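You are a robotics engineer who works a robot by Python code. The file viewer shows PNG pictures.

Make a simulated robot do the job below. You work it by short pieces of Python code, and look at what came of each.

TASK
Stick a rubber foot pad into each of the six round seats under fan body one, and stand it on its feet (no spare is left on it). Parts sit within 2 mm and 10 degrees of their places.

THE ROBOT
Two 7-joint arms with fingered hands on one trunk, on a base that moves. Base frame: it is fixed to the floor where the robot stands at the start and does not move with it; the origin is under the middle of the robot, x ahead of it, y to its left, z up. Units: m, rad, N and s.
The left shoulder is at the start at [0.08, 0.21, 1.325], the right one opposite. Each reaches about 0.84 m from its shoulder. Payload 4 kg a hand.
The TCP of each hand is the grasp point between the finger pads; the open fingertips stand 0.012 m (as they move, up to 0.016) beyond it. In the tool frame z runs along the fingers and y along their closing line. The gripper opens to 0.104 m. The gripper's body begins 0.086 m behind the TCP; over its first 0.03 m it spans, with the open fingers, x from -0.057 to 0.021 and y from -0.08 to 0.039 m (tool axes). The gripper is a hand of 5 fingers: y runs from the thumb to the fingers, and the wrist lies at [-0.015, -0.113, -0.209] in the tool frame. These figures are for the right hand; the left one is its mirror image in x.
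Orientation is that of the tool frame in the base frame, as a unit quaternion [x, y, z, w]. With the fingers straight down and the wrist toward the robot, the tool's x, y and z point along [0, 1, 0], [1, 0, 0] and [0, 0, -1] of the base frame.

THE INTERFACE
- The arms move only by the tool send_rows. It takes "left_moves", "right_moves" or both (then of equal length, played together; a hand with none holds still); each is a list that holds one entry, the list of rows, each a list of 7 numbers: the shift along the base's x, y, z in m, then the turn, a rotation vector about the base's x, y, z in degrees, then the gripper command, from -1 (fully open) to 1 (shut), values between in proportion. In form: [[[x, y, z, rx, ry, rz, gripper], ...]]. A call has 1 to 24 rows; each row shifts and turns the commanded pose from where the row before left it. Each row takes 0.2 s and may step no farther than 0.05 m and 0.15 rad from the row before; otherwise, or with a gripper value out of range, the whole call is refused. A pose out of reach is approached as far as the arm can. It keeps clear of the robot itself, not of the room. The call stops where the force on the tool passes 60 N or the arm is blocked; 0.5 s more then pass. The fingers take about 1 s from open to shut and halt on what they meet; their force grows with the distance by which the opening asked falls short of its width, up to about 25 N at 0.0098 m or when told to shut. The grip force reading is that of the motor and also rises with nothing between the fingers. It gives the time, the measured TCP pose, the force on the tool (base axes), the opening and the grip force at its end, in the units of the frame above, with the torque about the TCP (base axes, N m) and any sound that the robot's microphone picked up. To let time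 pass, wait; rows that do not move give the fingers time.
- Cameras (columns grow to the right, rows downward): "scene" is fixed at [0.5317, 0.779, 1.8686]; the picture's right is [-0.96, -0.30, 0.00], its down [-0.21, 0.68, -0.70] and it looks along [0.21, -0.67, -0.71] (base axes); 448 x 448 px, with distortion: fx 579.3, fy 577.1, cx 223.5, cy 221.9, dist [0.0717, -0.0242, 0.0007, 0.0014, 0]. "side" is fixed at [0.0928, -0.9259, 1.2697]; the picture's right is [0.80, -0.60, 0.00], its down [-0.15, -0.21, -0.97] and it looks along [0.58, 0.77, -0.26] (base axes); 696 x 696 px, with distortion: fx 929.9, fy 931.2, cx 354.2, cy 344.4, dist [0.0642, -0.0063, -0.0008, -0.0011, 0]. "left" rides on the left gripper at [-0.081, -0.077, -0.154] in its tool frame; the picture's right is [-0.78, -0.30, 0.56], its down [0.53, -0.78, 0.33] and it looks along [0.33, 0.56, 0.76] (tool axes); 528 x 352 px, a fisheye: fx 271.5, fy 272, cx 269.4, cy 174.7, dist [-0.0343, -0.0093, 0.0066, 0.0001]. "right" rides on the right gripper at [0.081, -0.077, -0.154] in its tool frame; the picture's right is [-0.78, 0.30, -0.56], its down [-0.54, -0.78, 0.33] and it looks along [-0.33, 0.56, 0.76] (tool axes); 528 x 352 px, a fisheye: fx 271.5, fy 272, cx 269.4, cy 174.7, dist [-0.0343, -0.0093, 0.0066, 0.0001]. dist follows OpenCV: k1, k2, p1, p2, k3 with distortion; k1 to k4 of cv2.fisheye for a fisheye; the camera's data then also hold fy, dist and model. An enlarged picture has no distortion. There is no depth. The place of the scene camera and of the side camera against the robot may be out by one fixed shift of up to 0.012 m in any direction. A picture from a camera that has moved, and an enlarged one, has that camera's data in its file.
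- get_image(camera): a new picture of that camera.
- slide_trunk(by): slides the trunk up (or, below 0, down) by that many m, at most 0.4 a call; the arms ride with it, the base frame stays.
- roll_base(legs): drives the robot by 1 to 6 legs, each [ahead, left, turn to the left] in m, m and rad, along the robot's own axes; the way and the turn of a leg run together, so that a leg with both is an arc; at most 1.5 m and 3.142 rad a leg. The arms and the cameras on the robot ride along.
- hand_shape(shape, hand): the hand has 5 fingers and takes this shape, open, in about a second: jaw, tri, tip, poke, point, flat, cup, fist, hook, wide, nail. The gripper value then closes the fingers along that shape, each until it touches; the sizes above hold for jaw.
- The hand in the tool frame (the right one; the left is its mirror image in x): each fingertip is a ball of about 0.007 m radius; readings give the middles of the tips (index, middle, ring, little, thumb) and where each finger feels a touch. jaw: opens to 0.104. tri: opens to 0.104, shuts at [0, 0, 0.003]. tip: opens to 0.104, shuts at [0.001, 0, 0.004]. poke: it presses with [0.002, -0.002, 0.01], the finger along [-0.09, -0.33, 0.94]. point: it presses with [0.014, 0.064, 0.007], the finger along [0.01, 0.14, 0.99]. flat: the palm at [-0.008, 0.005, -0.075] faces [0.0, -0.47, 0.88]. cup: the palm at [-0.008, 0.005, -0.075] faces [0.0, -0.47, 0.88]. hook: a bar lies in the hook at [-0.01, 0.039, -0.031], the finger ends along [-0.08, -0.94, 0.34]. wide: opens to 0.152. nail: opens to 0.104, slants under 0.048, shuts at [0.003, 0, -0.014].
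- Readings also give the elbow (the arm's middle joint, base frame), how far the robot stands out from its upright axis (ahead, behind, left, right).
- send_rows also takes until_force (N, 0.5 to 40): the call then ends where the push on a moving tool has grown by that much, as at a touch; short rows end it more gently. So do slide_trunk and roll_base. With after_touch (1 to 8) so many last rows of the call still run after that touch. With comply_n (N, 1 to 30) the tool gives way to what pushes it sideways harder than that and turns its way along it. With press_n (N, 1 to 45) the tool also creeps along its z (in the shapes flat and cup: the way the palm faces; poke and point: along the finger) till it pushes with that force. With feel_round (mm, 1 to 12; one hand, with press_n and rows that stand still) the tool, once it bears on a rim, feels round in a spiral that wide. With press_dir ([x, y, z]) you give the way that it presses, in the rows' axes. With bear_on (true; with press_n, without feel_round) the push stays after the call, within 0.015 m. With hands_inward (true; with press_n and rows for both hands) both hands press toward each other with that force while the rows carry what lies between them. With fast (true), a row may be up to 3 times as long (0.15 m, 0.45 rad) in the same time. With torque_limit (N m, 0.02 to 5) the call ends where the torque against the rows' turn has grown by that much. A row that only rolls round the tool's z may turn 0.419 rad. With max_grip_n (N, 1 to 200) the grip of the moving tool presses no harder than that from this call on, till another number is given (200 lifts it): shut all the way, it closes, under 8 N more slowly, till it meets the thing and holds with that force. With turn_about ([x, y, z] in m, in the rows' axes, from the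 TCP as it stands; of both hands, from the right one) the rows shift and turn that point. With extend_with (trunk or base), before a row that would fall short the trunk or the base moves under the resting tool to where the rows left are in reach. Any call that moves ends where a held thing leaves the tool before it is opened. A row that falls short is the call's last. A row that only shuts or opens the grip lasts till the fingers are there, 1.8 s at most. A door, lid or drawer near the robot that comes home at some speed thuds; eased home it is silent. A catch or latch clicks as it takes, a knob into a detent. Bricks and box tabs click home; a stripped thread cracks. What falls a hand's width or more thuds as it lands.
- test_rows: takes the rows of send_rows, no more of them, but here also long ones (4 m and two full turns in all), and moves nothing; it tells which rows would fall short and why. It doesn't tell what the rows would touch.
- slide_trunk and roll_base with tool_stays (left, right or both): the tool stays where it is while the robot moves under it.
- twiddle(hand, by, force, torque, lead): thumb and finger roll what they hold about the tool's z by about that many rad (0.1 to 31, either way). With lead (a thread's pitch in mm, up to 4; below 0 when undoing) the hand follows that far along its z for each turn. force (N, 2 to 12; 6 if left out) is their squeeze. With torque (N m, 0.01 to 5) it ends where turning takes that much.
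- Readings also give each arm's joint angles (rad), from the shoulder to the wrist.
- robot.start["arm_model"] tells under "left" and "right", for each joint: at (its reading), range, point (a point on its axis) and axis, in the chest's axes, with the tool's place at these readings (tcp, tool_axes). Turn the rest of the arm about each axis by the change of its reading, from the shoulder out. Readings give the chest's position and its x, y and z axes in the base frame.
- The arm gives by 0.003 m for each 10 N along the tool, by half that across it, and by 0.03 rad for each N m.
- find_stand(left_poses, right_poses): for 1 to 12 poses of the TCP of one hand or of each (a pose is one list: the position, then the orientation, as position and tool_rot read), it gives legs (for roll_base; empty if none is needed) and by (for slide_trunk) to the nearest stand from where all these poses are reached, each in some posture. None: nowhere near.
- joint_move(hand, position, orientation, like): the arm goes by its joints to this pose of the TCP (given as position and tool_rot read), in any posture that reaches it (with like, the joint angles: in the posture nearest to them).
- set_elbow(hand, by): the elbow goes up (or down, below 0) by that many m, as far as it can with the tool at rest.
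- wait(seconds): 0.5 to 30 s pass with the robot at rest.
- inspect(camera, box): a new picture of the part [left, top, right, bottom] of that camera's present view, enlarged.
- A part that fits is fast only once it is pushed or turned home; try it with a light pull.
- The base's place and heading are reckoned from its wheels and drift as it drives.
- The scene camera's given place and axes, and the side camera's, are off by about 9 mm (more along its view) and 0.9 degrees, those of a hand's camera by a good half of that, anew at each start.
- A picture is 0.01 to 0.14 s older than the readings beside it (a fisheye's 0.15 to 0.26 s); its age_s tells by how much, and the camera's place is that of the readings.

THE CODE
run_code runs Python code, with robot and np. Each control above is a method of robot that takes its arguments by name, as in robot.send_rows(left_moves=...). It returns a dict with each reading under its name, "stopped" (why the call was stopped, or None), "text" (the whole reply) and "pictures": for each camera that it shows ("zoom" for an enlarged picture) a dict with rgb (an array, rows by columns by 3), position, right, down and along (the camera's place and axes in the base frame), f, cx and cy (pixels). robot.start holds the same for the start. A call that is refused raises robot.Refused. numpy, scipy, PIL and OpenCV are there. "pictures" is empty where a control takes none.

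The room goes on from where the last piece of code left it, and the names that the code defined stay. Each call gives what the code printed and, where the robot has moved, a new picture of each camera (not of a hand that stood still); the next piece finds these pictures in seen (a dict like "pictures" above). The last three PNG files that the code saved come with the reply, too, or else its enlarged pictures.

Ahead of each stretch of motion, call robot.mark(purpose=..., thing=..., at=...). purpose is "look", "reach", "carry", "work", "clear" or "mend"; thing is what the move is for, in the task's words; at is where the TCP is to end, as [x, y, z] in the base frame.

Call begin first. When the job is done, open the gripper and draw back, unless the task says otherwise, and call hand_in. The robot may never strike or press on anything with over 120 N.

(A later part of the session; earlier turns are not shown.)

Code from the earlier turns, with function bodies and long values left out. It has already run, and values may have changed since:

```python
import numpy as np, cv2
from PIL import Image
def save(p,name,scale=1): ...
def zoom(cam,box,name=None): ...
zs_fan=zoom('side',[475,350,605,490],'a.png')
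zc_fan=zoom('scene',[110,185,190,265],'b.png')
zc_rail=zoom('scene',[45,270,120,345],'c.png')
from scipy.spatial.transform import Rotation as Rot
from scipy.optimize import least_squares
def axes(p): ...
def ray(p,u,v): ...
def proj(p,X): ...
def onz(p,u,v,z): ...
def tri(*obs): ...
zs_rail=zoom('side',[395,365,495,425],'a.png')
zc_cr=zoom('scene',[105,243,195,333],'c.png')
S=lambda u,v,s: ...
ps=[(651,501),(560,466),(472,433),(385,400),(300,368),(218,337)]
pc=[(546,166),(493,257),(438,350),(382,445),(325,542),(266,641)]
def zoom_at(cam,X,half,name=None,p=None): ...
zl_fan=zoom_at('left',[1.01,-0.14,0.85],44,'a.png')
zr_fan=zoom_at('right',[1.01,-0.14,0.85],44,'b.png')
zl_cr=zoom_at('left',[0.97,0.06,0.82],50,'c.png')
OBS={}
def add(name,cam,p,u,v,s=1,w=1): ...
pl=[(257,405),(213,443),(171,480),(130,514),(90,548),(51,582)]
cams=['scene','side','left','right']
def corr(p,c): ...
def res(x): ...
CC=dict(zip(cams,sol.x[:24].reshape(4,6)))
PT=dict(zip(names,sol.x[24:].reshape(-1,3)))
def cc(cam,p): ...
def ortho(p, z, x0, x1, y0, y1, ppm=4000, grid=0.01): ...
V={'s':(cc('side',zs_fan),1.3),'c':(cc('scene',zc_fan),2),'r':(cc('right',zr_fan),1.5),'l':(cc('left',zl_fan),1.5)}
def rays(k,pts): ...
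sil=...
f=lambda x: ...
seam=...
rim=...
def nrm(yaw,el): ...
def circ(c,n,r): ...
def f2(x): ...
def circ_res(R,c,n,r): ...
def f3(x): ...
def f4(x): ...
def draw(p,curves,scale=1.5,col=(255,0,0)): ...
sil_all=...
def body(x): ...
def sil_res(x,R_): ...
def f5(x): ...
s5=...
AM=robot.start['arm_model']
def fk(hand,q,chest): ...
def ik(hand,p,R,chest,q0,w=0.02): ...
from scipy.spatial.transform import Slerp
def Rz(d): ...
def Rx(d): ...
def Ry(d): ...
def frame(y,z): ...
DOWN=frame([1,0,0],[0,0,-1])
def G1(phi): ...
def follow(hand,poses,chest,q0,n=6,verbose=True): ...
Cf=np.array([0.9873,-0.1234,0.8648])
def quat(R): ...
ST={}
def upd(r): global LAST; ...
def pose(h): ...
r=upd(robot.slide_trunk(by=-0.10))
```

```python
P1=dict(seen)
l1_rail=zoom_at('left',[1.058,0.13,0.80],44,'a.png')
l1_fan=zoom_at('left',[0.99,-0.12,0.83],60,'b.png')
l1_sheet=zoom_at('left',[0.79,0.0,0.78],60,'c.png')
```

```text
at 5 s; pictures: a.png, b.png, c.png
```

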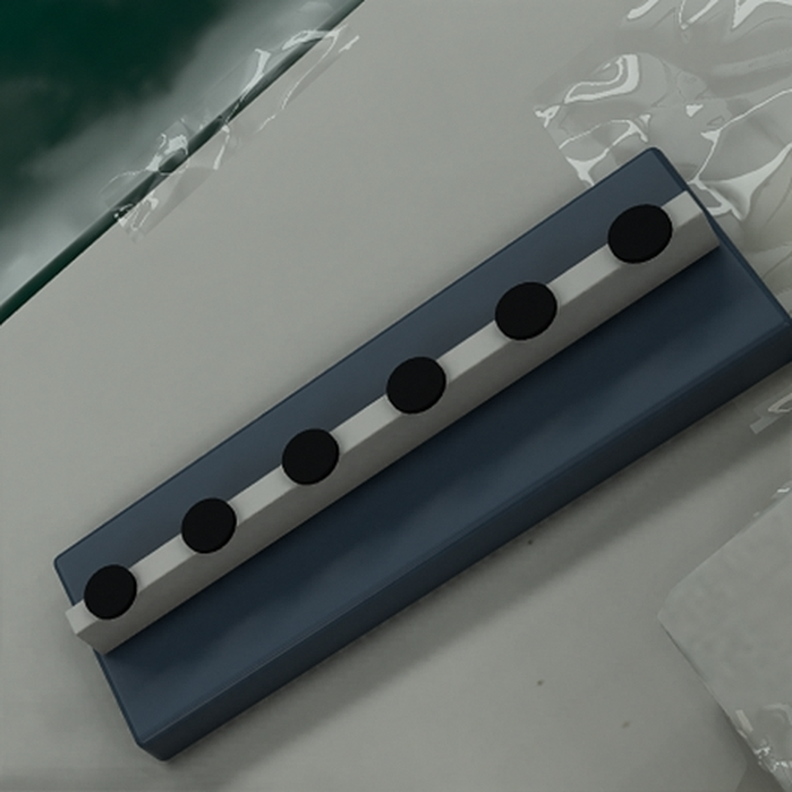

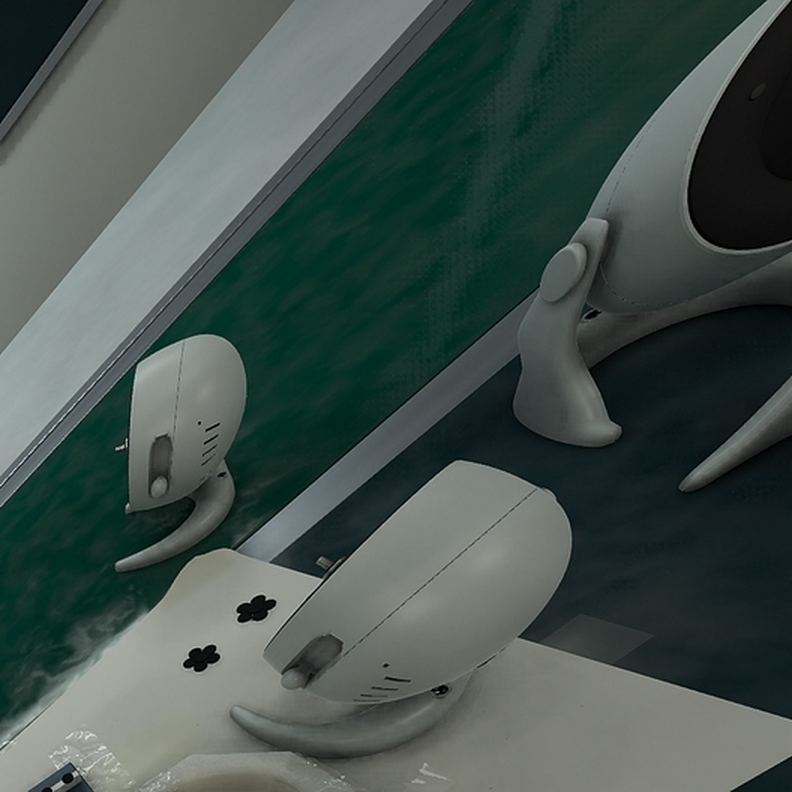

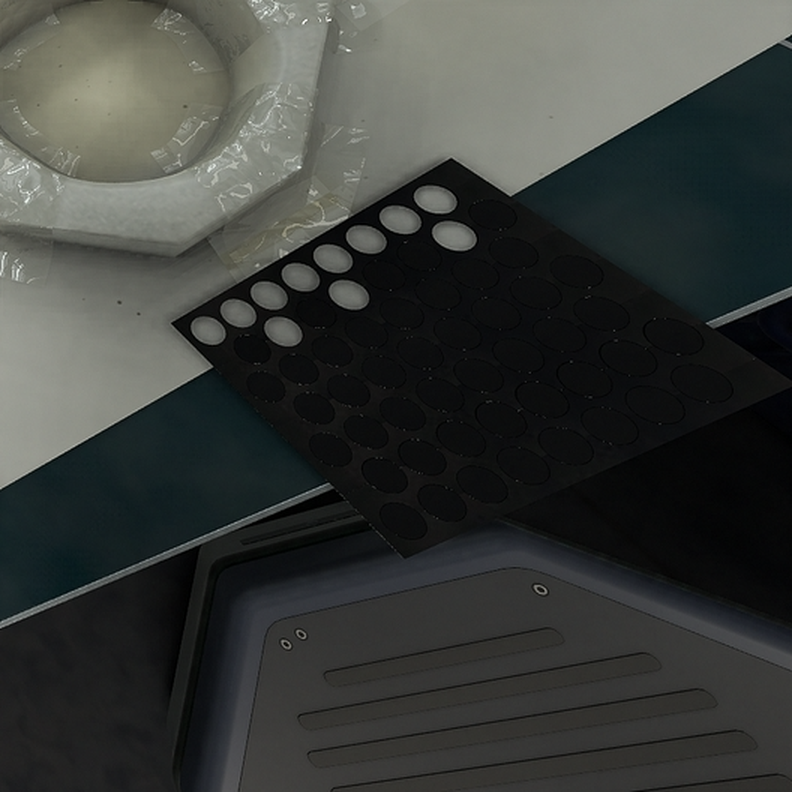

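```python
r1_rail=zoom_at('right',[1.058,0.13,0.80],44,'a.png')
r1_fan=zoom_at('right',[0.98,-0.125,0.84],55,'b.png')
r1_sheet=zoom_at('right',[0.79,0.0,0.78],55,'c.png')
```

```text
at 5 s; pictures: a.png, b.png, c.png
```

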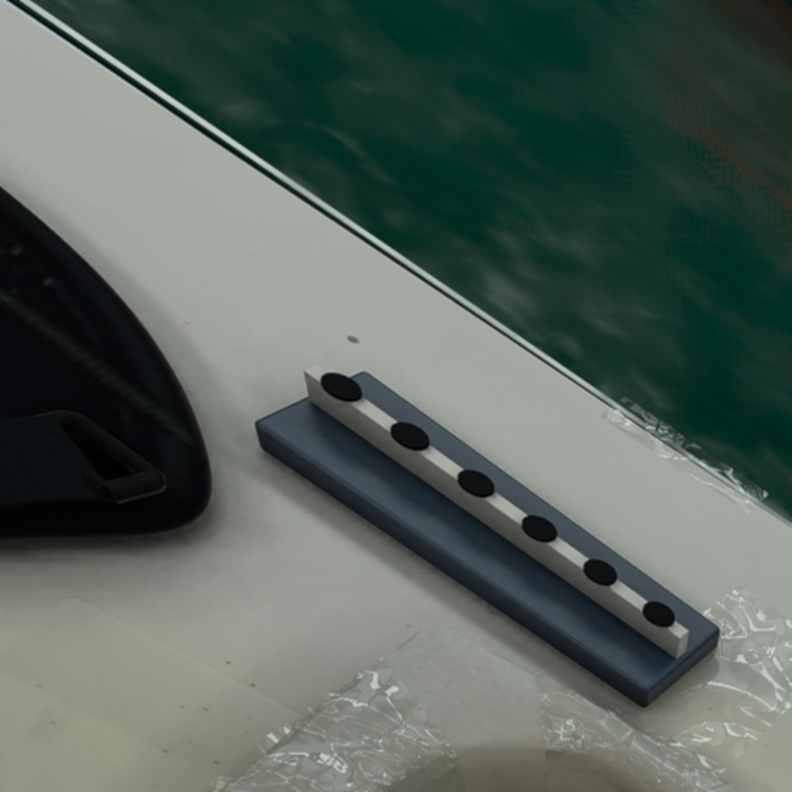

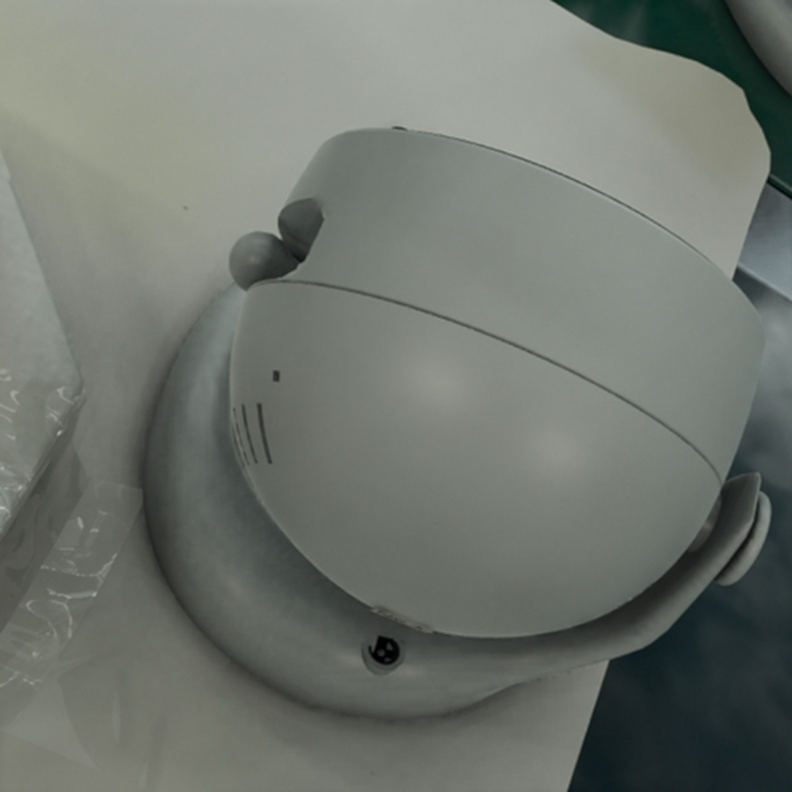

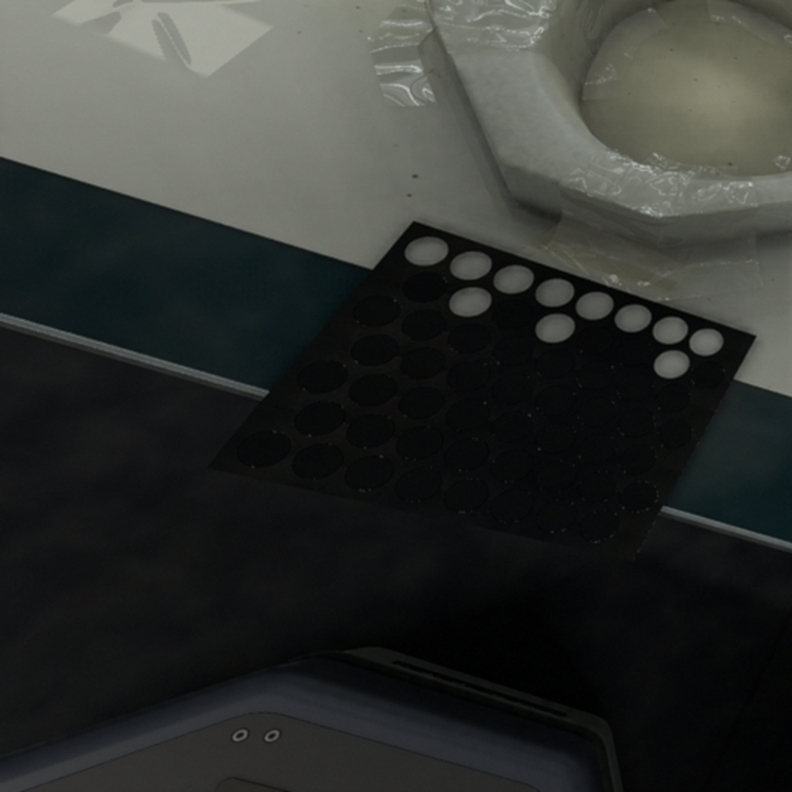

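```python
def blob(p,u,v,rad,dark=True,thr=None):
    g=p['rgb'].astype(float).max(2) if dark else p['rgb'].astype(float).mean(2)
    H,W=g.shape;u0,v0=max(0,int(u-rad)),max(0,int(v-rad));sub=g[v0:int(v+rad)+1,u0:int(u+rad)+1]
    sub=cv2.GaussianBlur(sub,(0,0),0.7)
    c=np.median(g[int(v)-1:int(v)+2,int(u)-1:int(u)+2])
    t=thr if thr is not None else (c+18 if dark else c*0.55)
    m=((sub<t) if dark else (sub>t)).astype(np.uint8)
    m=cv2.morphologyEx(m,cv2.MORPH_OPEN,np.ones((3,3),np.uint8))
    n,lab=cv2.connectedComponents(m);k=lab[int(v)-v0,int(u)-u0]
    if k==0: return None
    yy,xx=np.nonzero(lab==k);return xx.mean()+u0,yy.mean()+v0,len(xx)
OB=[]  # name, cam, epoch, pic, u, v, sigma
def ob(name,cam,ep,p,u,v,s=1,sig=1.0): OB.append((name,cam,ep,p,*S(u,v,s),sig))
for n in OBS:
    if n.startswith('pad'): continue
    for cam,p,u,v,w in OBS[n]: OB.append((n,cam,0,p,u,v,1.5 if n in('knob','label','jack') else 1.0))
l1p=[(640,233),(526,310),(416,384),(310,456),(209,525),(110,591)]
r1p=[(658,614),(600,572),(539,528),(476,483),(410,436),(341,386)]
for i in range(6):
    for cam,ep,p,uv,s,rad in [('side',0,zs_rail,ps[i],1.3,32),('scene',0,zc_rail,pc[i],2,20),('left',0,zl_cr,pl[i],1.5,11),('left',1,l1_rail,l1p[i],1.5,27),('right',1,r1_rail,r1p[i],1.5,18)]:
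        u,v=S(*uv,s);b=blob(p,u,v,rad);
        if i in(0,5):print(cam,ep,np.round([u,v],1),np.round(b,1))
        OB.append((f'pad{i}',cam,ep,p,b[0],b[1],0.6))
ob('A','left',1,l1_sheet,451,158,1.5);ob('D','left',1,l1_sheet,171,323,1.5);ob('C','left',1,l1_sheet,404,558,1.5)
ob('A','right',1,r1_sheet,756,336,1.5);ob('D','right',1,r1_sheet,413,221,1.5);ob('C','right',1,r1_sheet,208,466,1.5)
ob('jack','right',1,r1_fan,384,651,1.5,2);ob('hole','right',1,r1_fan,276,376,1.5);ob('knob','right',1,r1_fan,256,260,1.5,3);ob('hole','left',1,l1_fan,386,665,1.5);ob('knob','left',1,l1_fan,294,678,1.5,2)
ob('speck','right',1,r1_sheet,415,176,1.5);ob('speck','left',1,l1_sheet,119,302,1.5);ob('speck','scene',0,zc_cr,767,699,2)
ob('pivot','side',0,zs_fan,680,448,1.3,2);ob('pivot','right',0,zr_fan,531,549,1.5,3);ob('pivot','right',1,r1_fan,752,541,1.5,4)
def drift(p,d):
    q=dict(p);Rm=Rz(np.degrees(d[2]));c=np.array([0.9,0,0])
    q['position']=Rm@(np.array(p['position'])-c)+c+[d[0],d[1],0]
    for k in('right','down','along'): q[k]=Rm@np.array(p[k])
    return q
def BA(verbose=True):
    global CC,PT,DR,VE
    names=sorted({o[0] for o in OB});views=sorted({(o[1],o[2]) for o in OB if o[1] in('left','right')})
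    X0=np.array([PT[n] if n in PT else tri(*[(o[3],o[4],o[5]) for o in OB if o[0]==n])[0] for n in names])
    groups={}
    for o in OB: groups.setdefault((o[1],o[2],id(o[3])),[]).append(o)
    nv=len(views)
    def res(x):
        C=x[:24].reshape(4,6);d=x[24:27];E=x[27:27+6*nv].reshape(-1,6);X=x[27+6*nv:].reshape(-1,3);r=[]
        for (cam,ep,_),g in groups.items():
            c=C[cams.index(cam)]
            if cam in('left','right'): c=c+E[views.index((cam,ep))]
            p=corr(g[0][3],c)
            if ep==0 or cam in('scene','side'): p=drift(p,d)
            uv=proj(p,X[[names.index(o[0]) for o in g]])
            r+=list(((uv-[[o[4],o[5]] for o in g])/np.array([[o[6]] for o in g])).ravel())
        for i in range(4):
            st,sr=((0.008,0.009) if i<2 else (0.003,0.005))
            r+=list(C[i,:3]/st)+list(C[i,3:]/sr)
        r+=list(d/[0.01,0.01,0.01])+list((E/([0.0005]*3+[0.001]*3)).ravel())
        return np.array(r)
    x0=np.r_[np.array([CC[c] for c in cams]).ravel(),np.zeros(3+6*nv),X0.ravel()]
    s=least_squares(res,x0,x_scale=0.01,loss='soft_l1',f_scale=2)
    CC=dict(zip(cams,s.x[:24].reshape(4,6)));DR=s.x[24:27];VE=dict(zip(views,s.x[27:27+6*nv].reshape(-1,6)));PT=dict(zip(names,s.x[27+6*nv:].reshape(-1,3)))
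    if verbose:
        print('rms',np.sqrt(np.mean(s.fun[:2*len(OB)]**2)),'drift',DR)
        for D in (CC,VE,PT):
            for k,v in D.items():print(k,v)
BA()
def cc(cam,p,ep=1):
    q=corr(p,CC[cam])
    return drift(q,DR) if (ep==0 or cam in('scene','side')) else q
```

```text
side 0 [500.7 385.3] [500.9 388.  819. ]
scene 0 [272.8  82.8] [272.5  83.9 509. ]
left 0 [171.2 269.8] [170.7 271.2 149. ]
left 1 [426.5 155.2] [ 426.3  155.5 1254. ]
right 1 [438.5 409.2] [438.7 409.3 243. ]
side 0 [167.6 259.1] [167.4 261.9 698. ]
scene 0 [132.8 320.2] [132.5 321.7 615. ]
left 0 [ 33.8 387.8] [ 33.  388.5 128. ]
left 1 [ 73.2 393.8] [ 73.3 394.4 949. ]
right 1 [227.2 257.2] [227.3 258.1 330. ]
rms 0.3559007881360096 drift [-0.004  -0.0025 -0.0025]
scene [ 0.0023  0.0038  0.0029 -0.0033  0.0067 -0.0008]
side [-0.005   0.0069 -0.0008  0.0008  0.0018 -0.0093]
left [ 0.0018 -0.0005  0.0009  0.003   0.0028 -0.0031]
right [ 0.001  -0.0024 -0.0025  0.0041 -0.0062  0.0017]
('left', 0) [-0.0002 -0.0005 -0.      0.0006 -0.0002 -0.0008]
('left', 1) [ 0.0003  0.0005  0.     -0.0004  0.0003  0.0007]
('right', 0) [-0.0002  0.0003 -0.0001 -0.0006 -0.0007 -0.0002]
('right', 1) [ 0.0003 -0.0004  0.0001  0.0008  0.0004  0.0002]
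A [ 0.834  -0.0555  0.7833]
B [ 0.7457 -0.068   0.7799]
C [0.7288 0.0462 0.7805]
D [0.8175 0.0591 0.7834]
hole [ 0.944  -0.0871  0.88  ]
jack [ 0.9473 -0.1416  0.8014]
knob [ 0.9805 -0.0707  0.8583]
label [ 0.9314 -0.1354  0.8468]
pad0 [1.0525 0.0708 0.8064]
pad1 [1.0525 0.0937 0.8065]
pad2 [1.0525 0.1166 0.8066]
pad3 [1.0526 0.1395 0.8067]
pad4 [1.0526 0.1624 0.8067]
pad5 [1.0527 0.1853 0.8068]
paper [ 0.8408 -0.2164  0.7807]
pivot [ 0.9874 -0.194   0.8661]
speck [0.8322 0.0705 0.7814]
at 5 s; pictures: none, as the robot has not moved
```

```python
V={'s':(cc('side',zs_fan),1.3),'c':(cc('scene',zc_fan),2),'r':(cc('right',zr_fan,0),1.5),'l':(cc('left',zl_fan,0),1.5),'R':(cc('right',r1_fan),1.5),'L':(cc('left',l1_fan),1.5)}
sil_all=rays('s',[(133,350),(150,440),(200,530),(270,590),(400,624),(500,605),(180,215),(145,280),(250,125),(300,92),(400,60),(500,85),(600,150),(680,260),(703,350)])+rays('c',[(696,320),(680,220),(630,150),(690,400),(550,558),(460,577),(385,54),(450,66),(510,86),(232,500),(280,525)])+rays('r',[(220,400),(390,595),(470,560),(515,500),(350,233),(420,250),(490,295),(540,360),(540,440),(270,270)])+rays('l',[(538,90),(520,190),(450,285),(340,336),(280,330),(186,215),(200,140),(240,45)])+rays('R',[(231,360),(250,480),(320,575),(500,637),(620,604),(700,530),(750,400),(330,140),(500,143),(650,215),(760,310)])
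seam=rays('s',[(215,168),(300,146),(400,166),(500,225),(580,310),(625,390)])+rays('c',[(548,100),(535,180),(500,300),(460,410),(420,505)])+rays('R',[(270,281),(350,292),(450,320),(550,361),(650,418),(715,470)])+rays('L',[(535,491),(450,565),(360,642)])
rim=rays('c',[(385,55),(375,130),(345,230),(300,350),(260,450)])
s5=least_squares(f5,[0.9812,-0.1252,0.8676,0.17,0.35,0.055,0.055,0.032,0.052,-0.003],loss='soft_l1',f_scale=0.0005,x_scale=[.01]*3+[.1,.1]+[.01]*5)
print(s5.x,np.degrees(s5.x[3:5]),np.round(s5.fun*1000,1))
Cf=s5.x[:3].copy();FY=np.degrees(s5.x[3]);FT=np.degrees(s5.x[4])
for k in('pivot','knob','jack','label'): print(k,Rz(-FY)@(PT[k]-Cf))
print('tip',Rz(-FY)@(tri((V['c'][0],*S(172,716,2)),(V['r'][0],*S(192,406,1.5)),(V['l'][0],*S(224,390,1.5)))[0]-Cf))
robot.mark(purpose='reach',thing='fan body one',at=list(Cf))
r=upd(robot.hand_shape(shape='wide',hand='right'));print(r['right_opening'],r['right_fingertips'],r['right_position'])
```

```text
[ 0.9795 -0.1258  0.8671  0.2058  0.3847  0.0543  0.054   0.0331  0.052
 -0.0022] [11.7933 22.0442] [-0.4 -1.  -0.6  0.1 -0.  -0.2 -1.2 -0.5  1.  -0.2  0.  -0.1 -0.1 -0.5
 -0.1 -1.3  0.4  0.3 -0.2  0.3  0.1 -0.3 -0.1 -0.5 -0.9 -0.7 -0.1 -1.
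 -0.9 -0.1  0.8  0.3 -0.2  0.4  1.7  1.   0.1  1.3  0.8  1.   1.9 -0.6
 -0.3  1.   0.2  0.6  0.5 -0.3 -0.1  0.1 -0.1 -0.7  1.2  0.4  0.3  0.2
 -0.   0.2  0.2  0.3  1.1 -0.1 -0.  -0.1  0.   0.1 -0.1 -0.8 -0.6 -0.6
 -1.1 -0.5  0.7  0.5  1.  -0.2 -0.3  0.2  0.2  0. ]
pivot [-0.0062 -0.0683 -0.0009]
knob [ 0.0122  0.0538 -0.0088]
jack [-0.0348 -0.0089 -0.0656]
label [-0.0491  0.0004 -0.0203]
tip [ 0.062   0.0458 -0.081 ]
0.1502 [[0.0058, 0.0818, -0.0143], [-0.0111, 0.0806, -0.0102], [-0.028, 0.0787, -0.0129], [-0.0452, 0.0739, -0.0332], [0.0003, -0.083, -0.0139]] [0.8212, -0.1734, 1.0197]
at 6 s; pictures: scene, right, side
```

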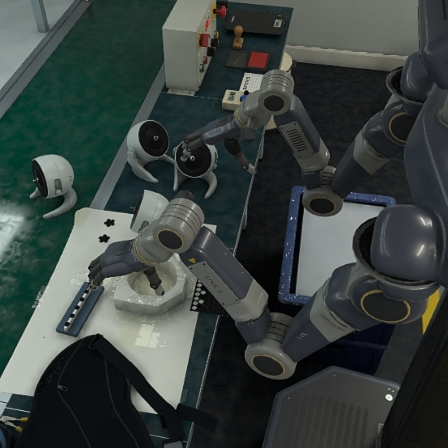

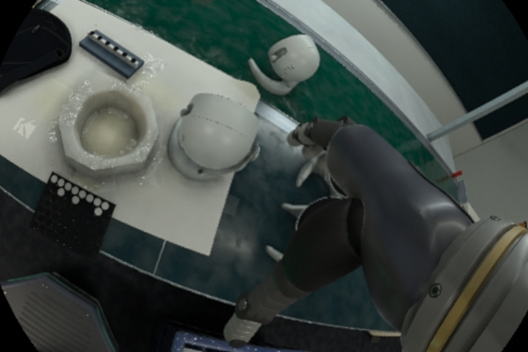

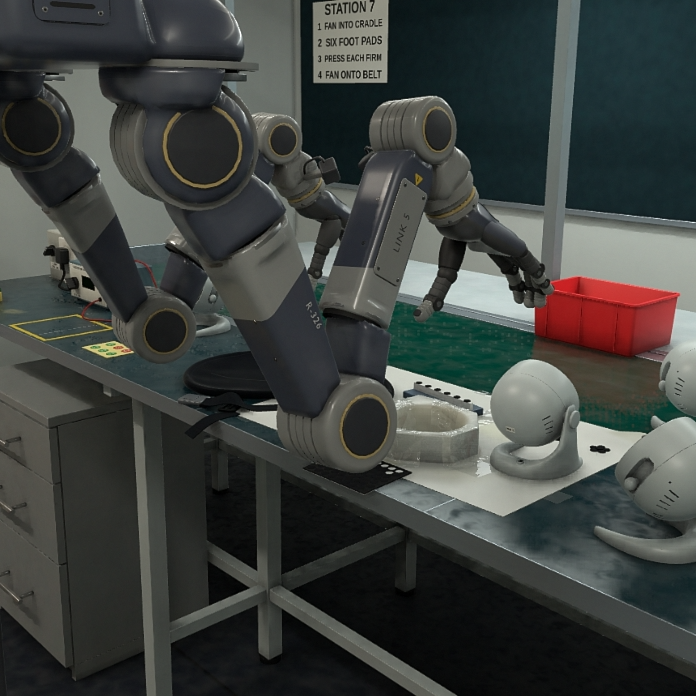

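```python
from scipy.interpolate import CubicSpline, PchipInterpolator
from scipy.spatial.transform import RotationSpline
GR={'left':-1.0,'right':-1.0}
def plan(h,wps,v=0.04,w=0.13,n=None,g=None,start=None,ease=True):
    """wps: list of (p,R). returns poses sampled per row"""
    p0,R0=start or pose(h)
    Ps=[np.array(p0,float)]+[np.array(a,float) for a,_ in wps];Rs=[R0]+[b for _,b in wps]
    seg=[max(np.linalg.norm(Ps[i+1]-Ps[i])/v,Rot.from_matrix(Rs[i+1]@Rs[i].T).magnitude()/w,1e-3) for i in range(len(wps))]
    T=np.r_[0,np.cumsum(seg)]
    fp=PchipInterpolator(T,np.array(Ps)) if len(wps)>1 else (lambda t:Ps[0]+np.multiply.outer(t/T[-1],Ps[1]-Ps[0]))
    fr=Slerp(T,Rot.from_matrix(Rs))
    tt=np.linspace(0,T[-1],400);pp=fp(tt);rr=fr(tt)
    ds=np.maximum(np.linalg.norm(np.diff(pp,axis=0),axis=1)/v,(rr[1:]*rr[:-1].inv()).magnitude()/w)+1e-9
    s=np.r_[0,np.cumsum(ds)]
    N=n or max(1,int(np.ceil(s[-1]+(1.0 if ease and s[-1]>1 else 0))))
    wt=np.ones(N)
    if ease and N>2: wt[0]=0.55;wt[-1]=0.45
    t=np.interp(np.cumsum(wt)/wt.sum()*s[-1],s,tt);t[-1]=T[-1]
    return list(zip(fp(t),fr(t).as_matrix())),(np.array(p0),R0)
def torows(h,poses,st,g=None):
    p,R=st;rows=[];N=len(poses)
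    gs=[GR[h]]*N if g is None else (list(g) if hasattr(g,'__len__') else [g]*N)
    for (q,Q),gg in zip(poses,gs):
        rows.append([float(a) for a in np.r_[q-p,np.degrees(Rot.from_matrix(Q@R.T).as_rotvec()),gg]]);p,R=q,Q
    return rows
def mk(h,wps,g=None,**k):
    poses,st=plan(h,wps,**k);return torows(h,poses,st,g)
def show(r,hs=('left','right')):
    print('t',r['clock'],'stopped',r['stopped'])
    for h in hs:
        if h+'_position' in r: print(' ',h,r[h+'_position'],'F',r[h+'_wrist_force'],'T',r[h+'_ft_torque'],'open',r[h+'_opening'],'grip',r[h+'_grip_force'],'q',r[h+'_joint angles'])
    for k in r:
        if 'touch' in k or 'sound' in k: print(' ',k,r[k])
def send(left=None,right=None,test=False,quiet=False,**kw):
    a={}
    if left is not None and right is not None:
        n=max(len(left),len(right))
        left=left+[[0,0,0,0,0,0,left[-1][6]]]*(n-len(left));right=right+[[0,0,0,0,0,0,right[-1][6]]]*(n-len(right))
    n=len(left or right);r=None
    for i in range(0,n,24):
        a={}
        if left is not None: a['left_moves']=[left[i:i+24]]
        if right is not None: a['right_moves']=[right[i:i+24]]
        if test: print(robot.test_rows(**a)['text']);return
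        r=upd(robot.send_rows(**a,**kw))
        if left is not None: GR['left']=left[min(i+24,n)-1][6]
        if right is not None: GR['right']=right[min(i+24,n)-1][6]
        if r['stopped']: break
    if not quiet: show(r,[h for h,x in(('left',left),('right',right)) if x is not None])
    return r
PHI=18
RG=Rz(FY+1)@G1(PHI); PG=Cf+Rz(FY)@np.array([-0.004,-0.007,-0.002])
pre=PG-RG[:,2]*0.085
rows=mk('right',[(pre-RG[:,2]*0.02+[0,0,0.015],RG),(pre,RG)],w=0.14);print(len(rows),pre,PG)
send(right=rows,test=True)
poses,st=plan('right',[(pre,RG),(PG,RG)],n=12);send(right=torows('right',poses,st),test=True)
```

```text
15 [ 0.8982 -0.1514  0.8913] [ 0.977  -0.1335  0.8651]
every row is in reach
right fingertips at the last pose, as now bent (base frame): [[0.903, -0.234, 0.902], [0.9, -0.234, 0.885], [0.893, -0.234, 0.869], [0.868, -0.234, 0.859], [0.865, -0.074, 0.897]]
every row is in reach
right fingertips at the last pose, as now bent (base frame): [[0.982, -0.216, 0.875], [0.978, -0.216, 0.859], [0.972, -0.215, 0.843], [0.947, -0.216, 0.833], [0.944, -0.056, 0.871]]
at 6 s; pictures: scene, side
```

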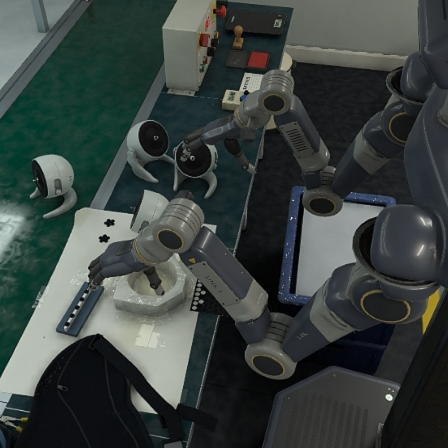

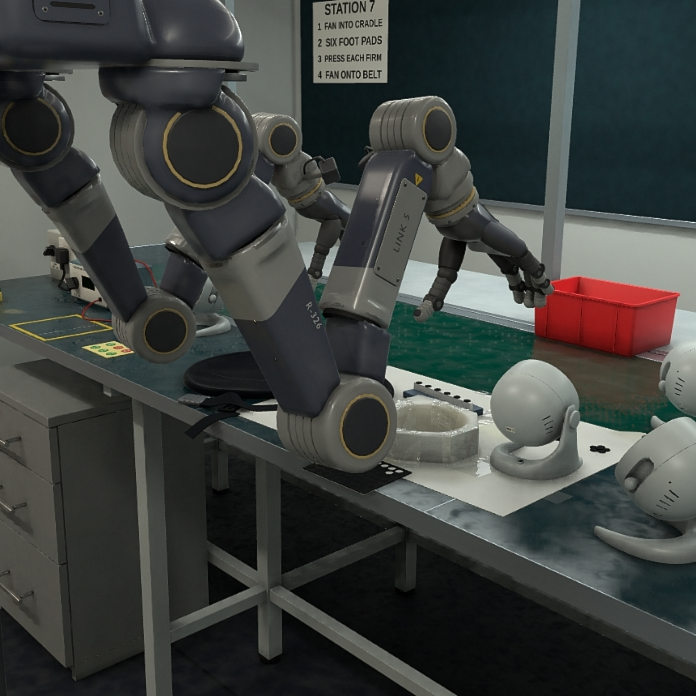

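```python
robot.mark(purpose='reach',thing='fan body one',at=list(PG))
mid=PG-RG[:,2]*0.05
rows=mk('right',[(PG-RG[:,2]*0.10+[0,0,0.005],RG),(mid,RG)],w=0.14)
r=send(right=rows);print(r['text'])
za=zoom('side',[400,320,620,500],'a.png')
```

```text
t 9.7 stopped None
  right [0.9309, -0.143, 0.8816] F [0.0, 0.4, 0.3] T [0.0, 0.02, -0.03] open 0.1512 grip 0.1 q [0.168, 0.049, -0.641, 1.494, -1.257, -0.927, 2.805]
clock: 9.7
left_position: [0.8877, 0.1761, 0.996]
left_tool_rot: [0.709, 0.705, -0.001, -0.001]
left_wrist_force: [0.5, -0.6, -1.0]
left_ft_torque: [0.02, 0.0, -0.01]
left_opening: 0.1037
left_grip_force: 0.1
left_shape: jaw
left_fingertips: [[-0.0064, 0.058, 0.0027], [0.0112, 0.059, 0.003], [0.0283, 0.0602, 0.0001], [0.0434, 0.0558, -0.0184], [0.0002, -0.0587, 0.0023]]
left_joint angles: [-0.061, 0.592, -0.016, 1.843, -0.038, -1.792, 0.056]
left_elbow: [0.5963, 0.2098, 0.9644]
right_position: [0.9309, -0.143, 0.8816]
right_tool_rot: [0.804, 0.09, 0.584, -0.065]
right_wrist_force: [0.0, 0.4, 0.3]
right_ft_torque: [0.0, 0.02, -0.03]
right_opening: 0.1512
right_grip_force: 0.1
right_shape: wide
right_fingertips: [[0.0063, 0.0828, -0.0136], [-0.0107, 0.0831, -0.0129], [-0.0283, 0.0833, -0.018], [-0.0452, 0.0772, -0.0363], [0.0002, -0.0828, -0.015]]
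right_joint angles: [0.168, 0.049, -0.641, 1.494, -1.257, -0.927, 2.805]
right_elbow: [0.4408, -0.2144, 0.9229]
right joints allow a turn about the tool's z of: [4.014, -0.698]
trunk travel left (down, up): [-0.6, 0.24]
robot x, y, heading: [0.3637, 0.0036, -0.001]
stands out: [0.601, 0.27, 0.279, 0.284]
chest position: [0.3649, 0.0079, 1.2243]
chest axes: [[1.0, -0.0044, -0.0021], [0.0044, 1.0, -0.0001], [0.0021, 0.0001, 1.0]]
at 10 s; pictures: scene, right, side, a.png
```

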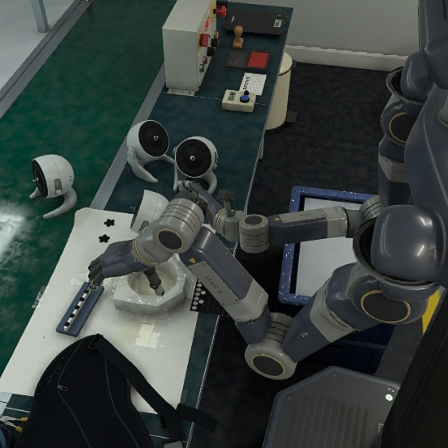

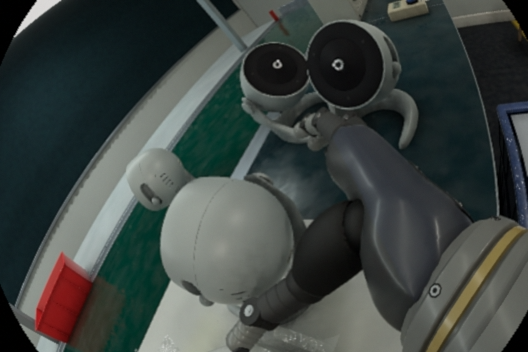

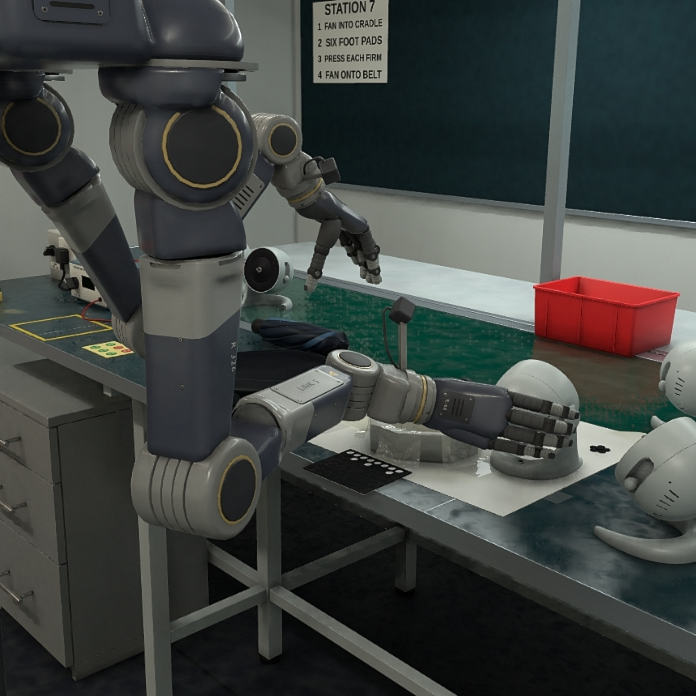

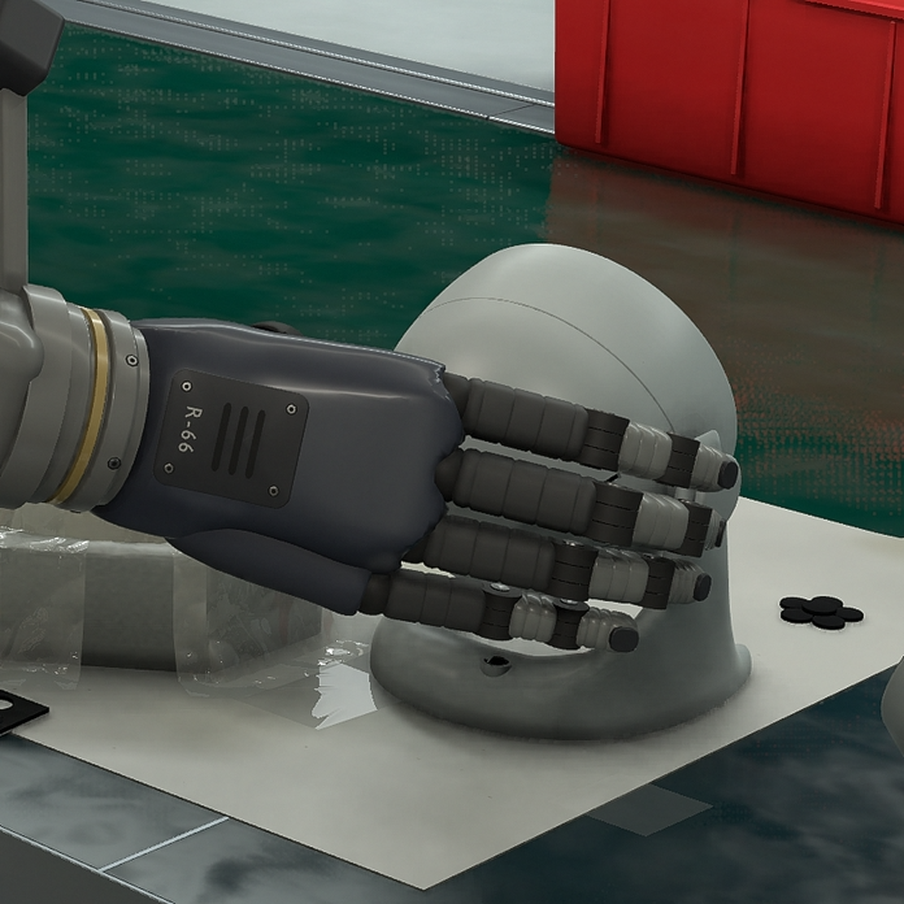

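```python
def tips(h):
    p,R=pose(h);return p+np.array(ST[h+'_fingertips'])@R.T
def ballout(p,c,r,n=36):
    d=c-p['position'];d=d/np.linalg.norm(d);a=np.cross(d,[0.01,0.02,1]);a/=np.linalg.norm(a);b=np.cross(d,a);t=np.linspace(0,2*np.pi,n,endpoint=False)
    return c+r*(np.outer(np.cos(t),a)+np.outer(np.sin(t),b))
p=cc('side',za);Image.fromarray(draw(p,[ballout(p,t,0.007) for t in tips('right')],1.3)).save('a.png')
p=cc('right',seen['right']);n=nrm(np.radians(FY),np.radians(FT))
Image.fromarray(draw(p,[ballout(p,t,0.007,16) for t in tips('right')]+[ballout(p,Cf,0.0545,90),circ(Cf-0.0022*n,n,0.0545)[::20],PT['knob'],PT['pivot'],PT['hole']],2.5)).save('b.png')
```

```text
at 10 s; pictures: a.png, b.png
```

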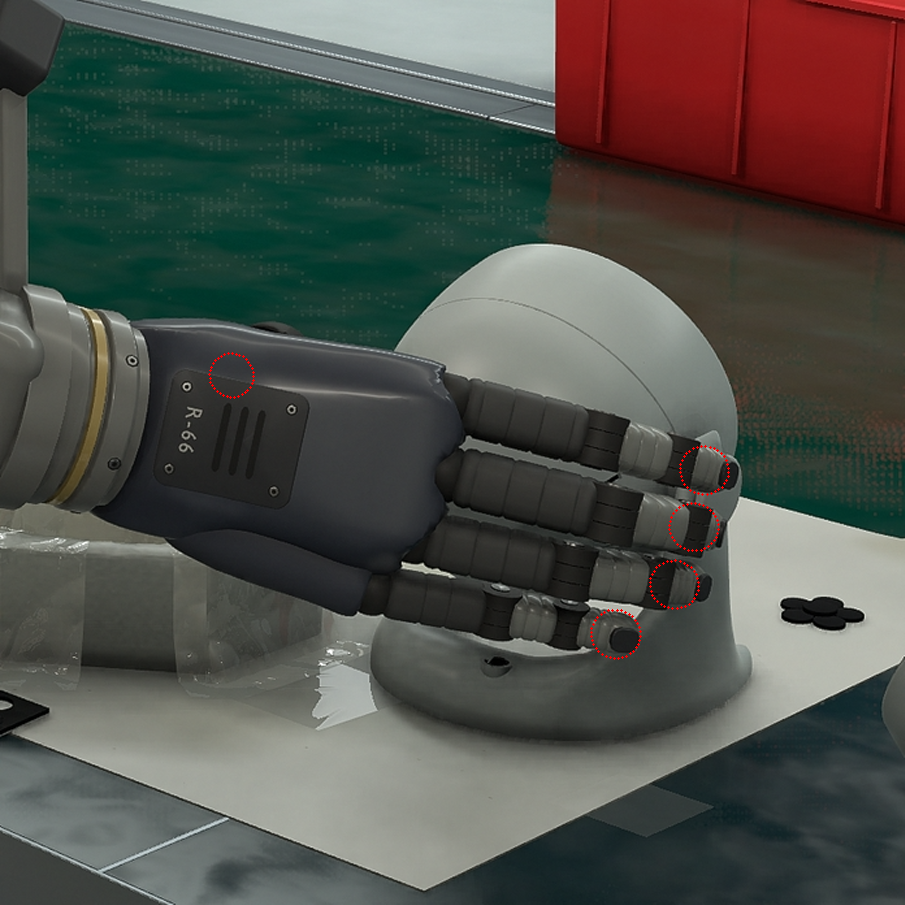

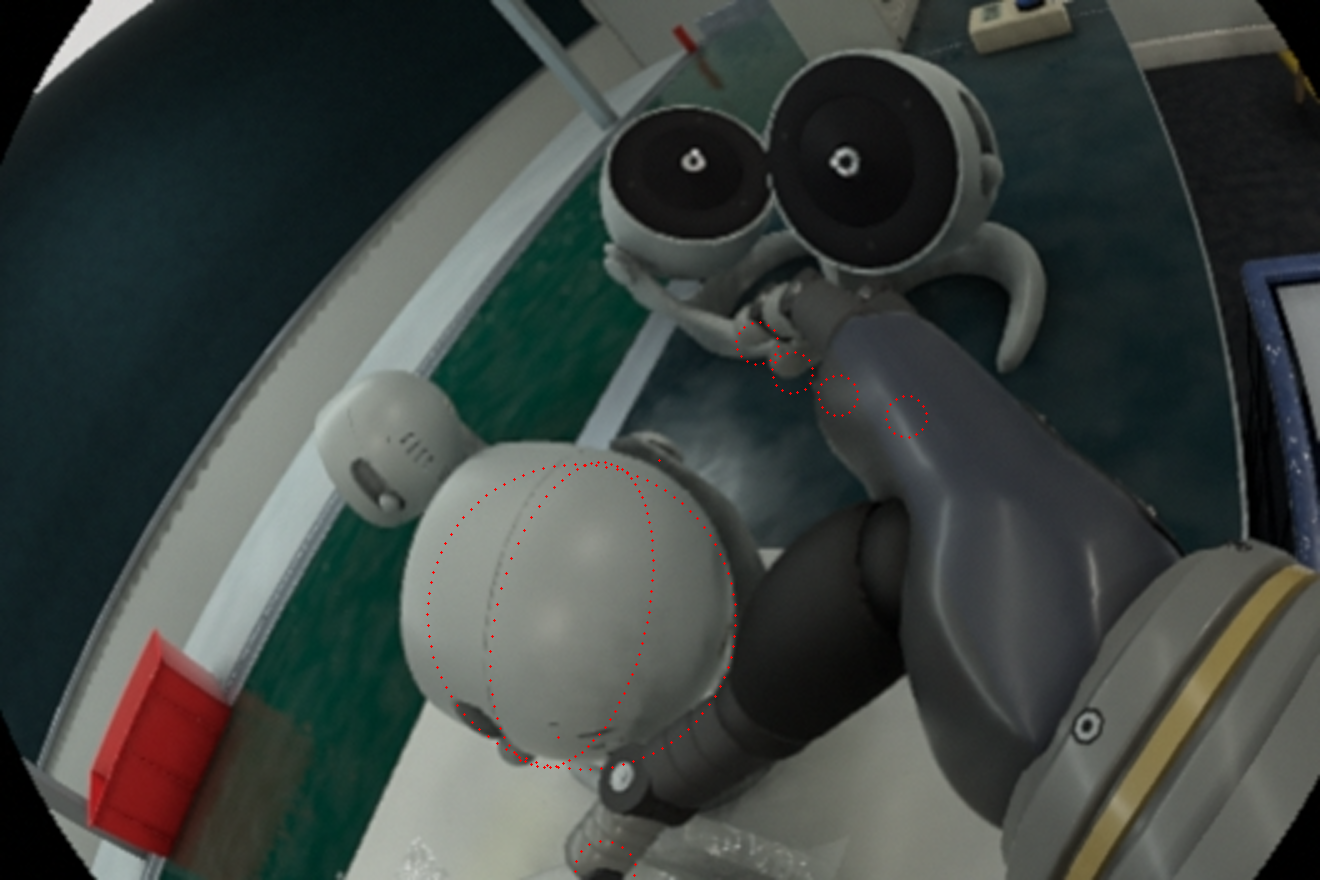

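```python
PG=PG+Rz(FY)@np.array([0,-0.001,0])
r=send(right=mk('right',[(PG,RG)],n=4))
if not r['stopped'] and np.linalg.norm(r['right_wrist_force'])<3:
    r=send(right=[[0,0,0,0,0,0,1.0]]);print(r['text'])
za=zoom('side',[440,330,620,490],'a.png')
```

```text
t 10.9 stopped None
  right [0.9751, -0.1345, 0.8637] F [-0.8, -0.7, 0.4] T [0.0, 0.03, -0.01] open 0.1512 grip 0.0 q [0.103, 0.223, -0.654, 1.279, -1.21, -0.958, 2.911]
t 13.0 stopped None
  right [0.9752, -0.1356, 0.864] F [-1.0, -1.7, 0.9] T [-0.04, -0.03, -0.05] open 0.1217 grip 5.1 q [0.105, 0.222, -0.654, 1.281, -1.21, -0.958, 2.909]
  right_touch [[0.0074, 0.0477, -0.0101], [-0.0108, 0.0505, 0.0037], None, None, [-0.0002, -0.0538, -0.0279]]
clock: 13.0
left_position: [0.8878, 0.1759, 0.996]
left_tool_rot: [0.709, 0.705, -0.001, -0.001]
left_wrist_force: [-0.4, 1.0, -0.9]
left_mean force: [-0.25, -0.04, 0.01]
left_ft_torque: [0.03, 0.01, 0.03]
left_opening: 0.1037
left_grip_force: 0.0
left_shape: jaw
left_fingertips: [[-0.0064, 0.058, 0.0027], [0.0112, 0.059, 0.003], [0.0283, 0.0602, 0.0001], [0.0434, 0.0558, -0.0184], [0.0002, -0.0587, 0.0023]]
left_joint angles: [-0.061, 0.592, -0.016, 1.845, -0.038, -1.792, 0.056]
left_elbow: [0.5963, 0.2098, 0.9644]
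right_position: [0.9752, -0.1356, 0.864]
right_tool_rot: [0.804, 0.09, 0.584, -0.064]
right_wrist_force: [-1.0, -1.7, 0.9]
right_mean force: [-0.14, -0.26, 0.01]
right_ft_torque: [-0.04, -0.03, -0.05]
right_opening: 0.1217
right_grip_force: 5.1
right_shape: wide
right_fingertips: [[0.0065, 0.0604, 0.0021], [-0.0116, 0.0573, 0.0038], [-0.0266, 0.0629, -0.001], [-0.0432, 0.0492, -0.0152], [-0.0005, -0.0799, -0.0112]]
right_touch: [[0.0074, 0.0477, -0.0101], [-0.0108, 0.0505, 0.0037], -, -, [-0.0002, -0.0538, -0.0279]]
right_joint angles: [0.105, 0.222, -0.654, 1.281, -1.21, -0.958, 2.909]
right_elbow: [0.4906, -0.2195, 0.9297]
right joints allow a turn about the tool's z of: [4.014, -4.363]
trunk travel left (down, up): [-0.6, 0.24]
robot x, y, heading: [0.3637, 0.0036, -0.001]
stands out: [0.641, 0.27, 0.278, 0.294]
chest position: [0.365, 0.0077, 1.2243]
chest axes: [[1.0, -0.0045, -0.0023], [0.0045, 1.0, 0.0001], [0.0023, -0.0001, 1.0]]
at 13 s; pictures: scene, right, side, a.png
```

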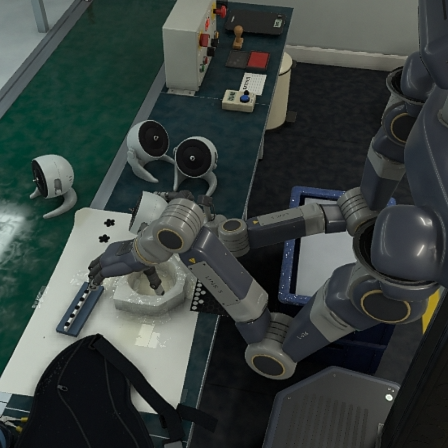

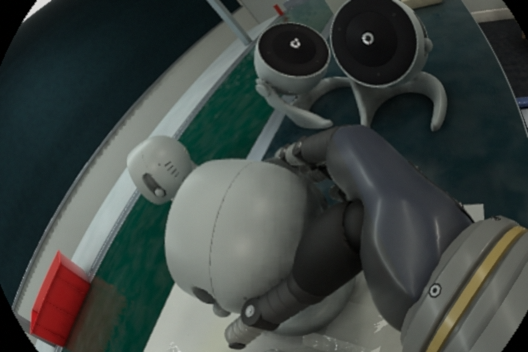

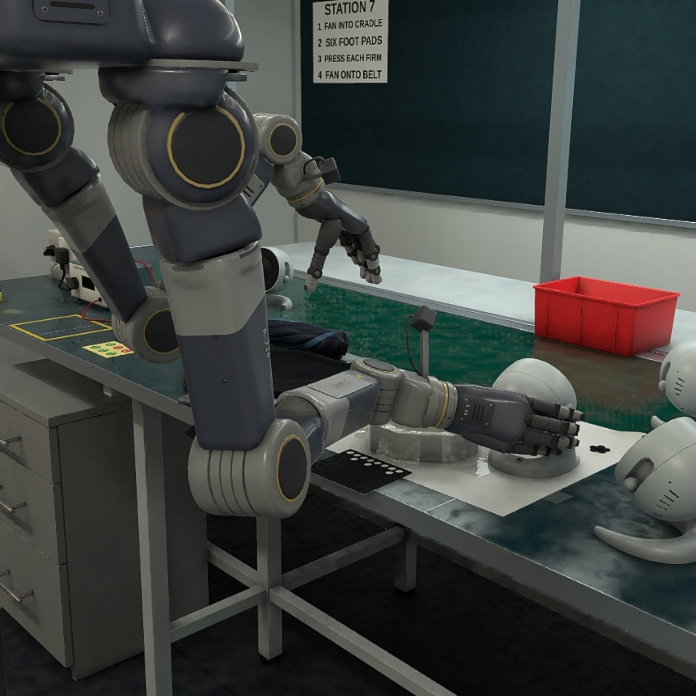

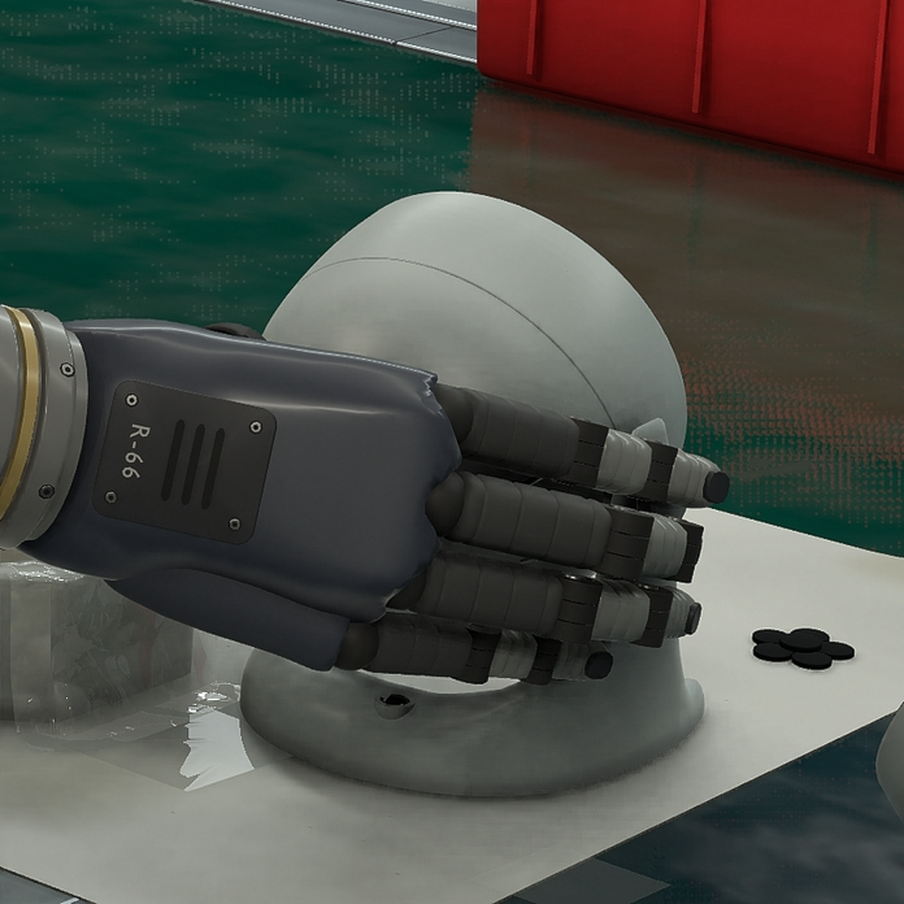

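```python
r=upd(robot.wait(seconds=0.8));show(r,['right']);print(r['right_fingertips'],r['right_mean force'])
zb=zoom('right',[150,110,390,350],'a.png')
zc=zoom('left',[408,0,528,120],'b.png')
```

```text
t 13.8 stopped None
  right [0.9756, -0.1351, 0.863] F [-1.6, 0.4, -0.3] T [-0.04, -0.04, 0.04] open 0.119 grip 8.4 q [0.105, 0.222, -0.654, 1.281, -1.21, -0.956, 2.909]
  right_touch [[0.006, 0.0473, 0.0], [-0.011, 0.0482, 0.0036], None, None, [-0.0014, -0.057, -0.0219]]
[[0.0062, 0.0536, 0.0041], [-0.0114, 0.054, 0.0035], [-0.0277, 0.0571, -0.0004], [-0.0418, 0.0453, -0.0143], [-0.0011, -0.0743, -0.0064]] [-0.57, -0.68, 0.38]
at 14 s; pictures: scene, side, a.png, b.png
```

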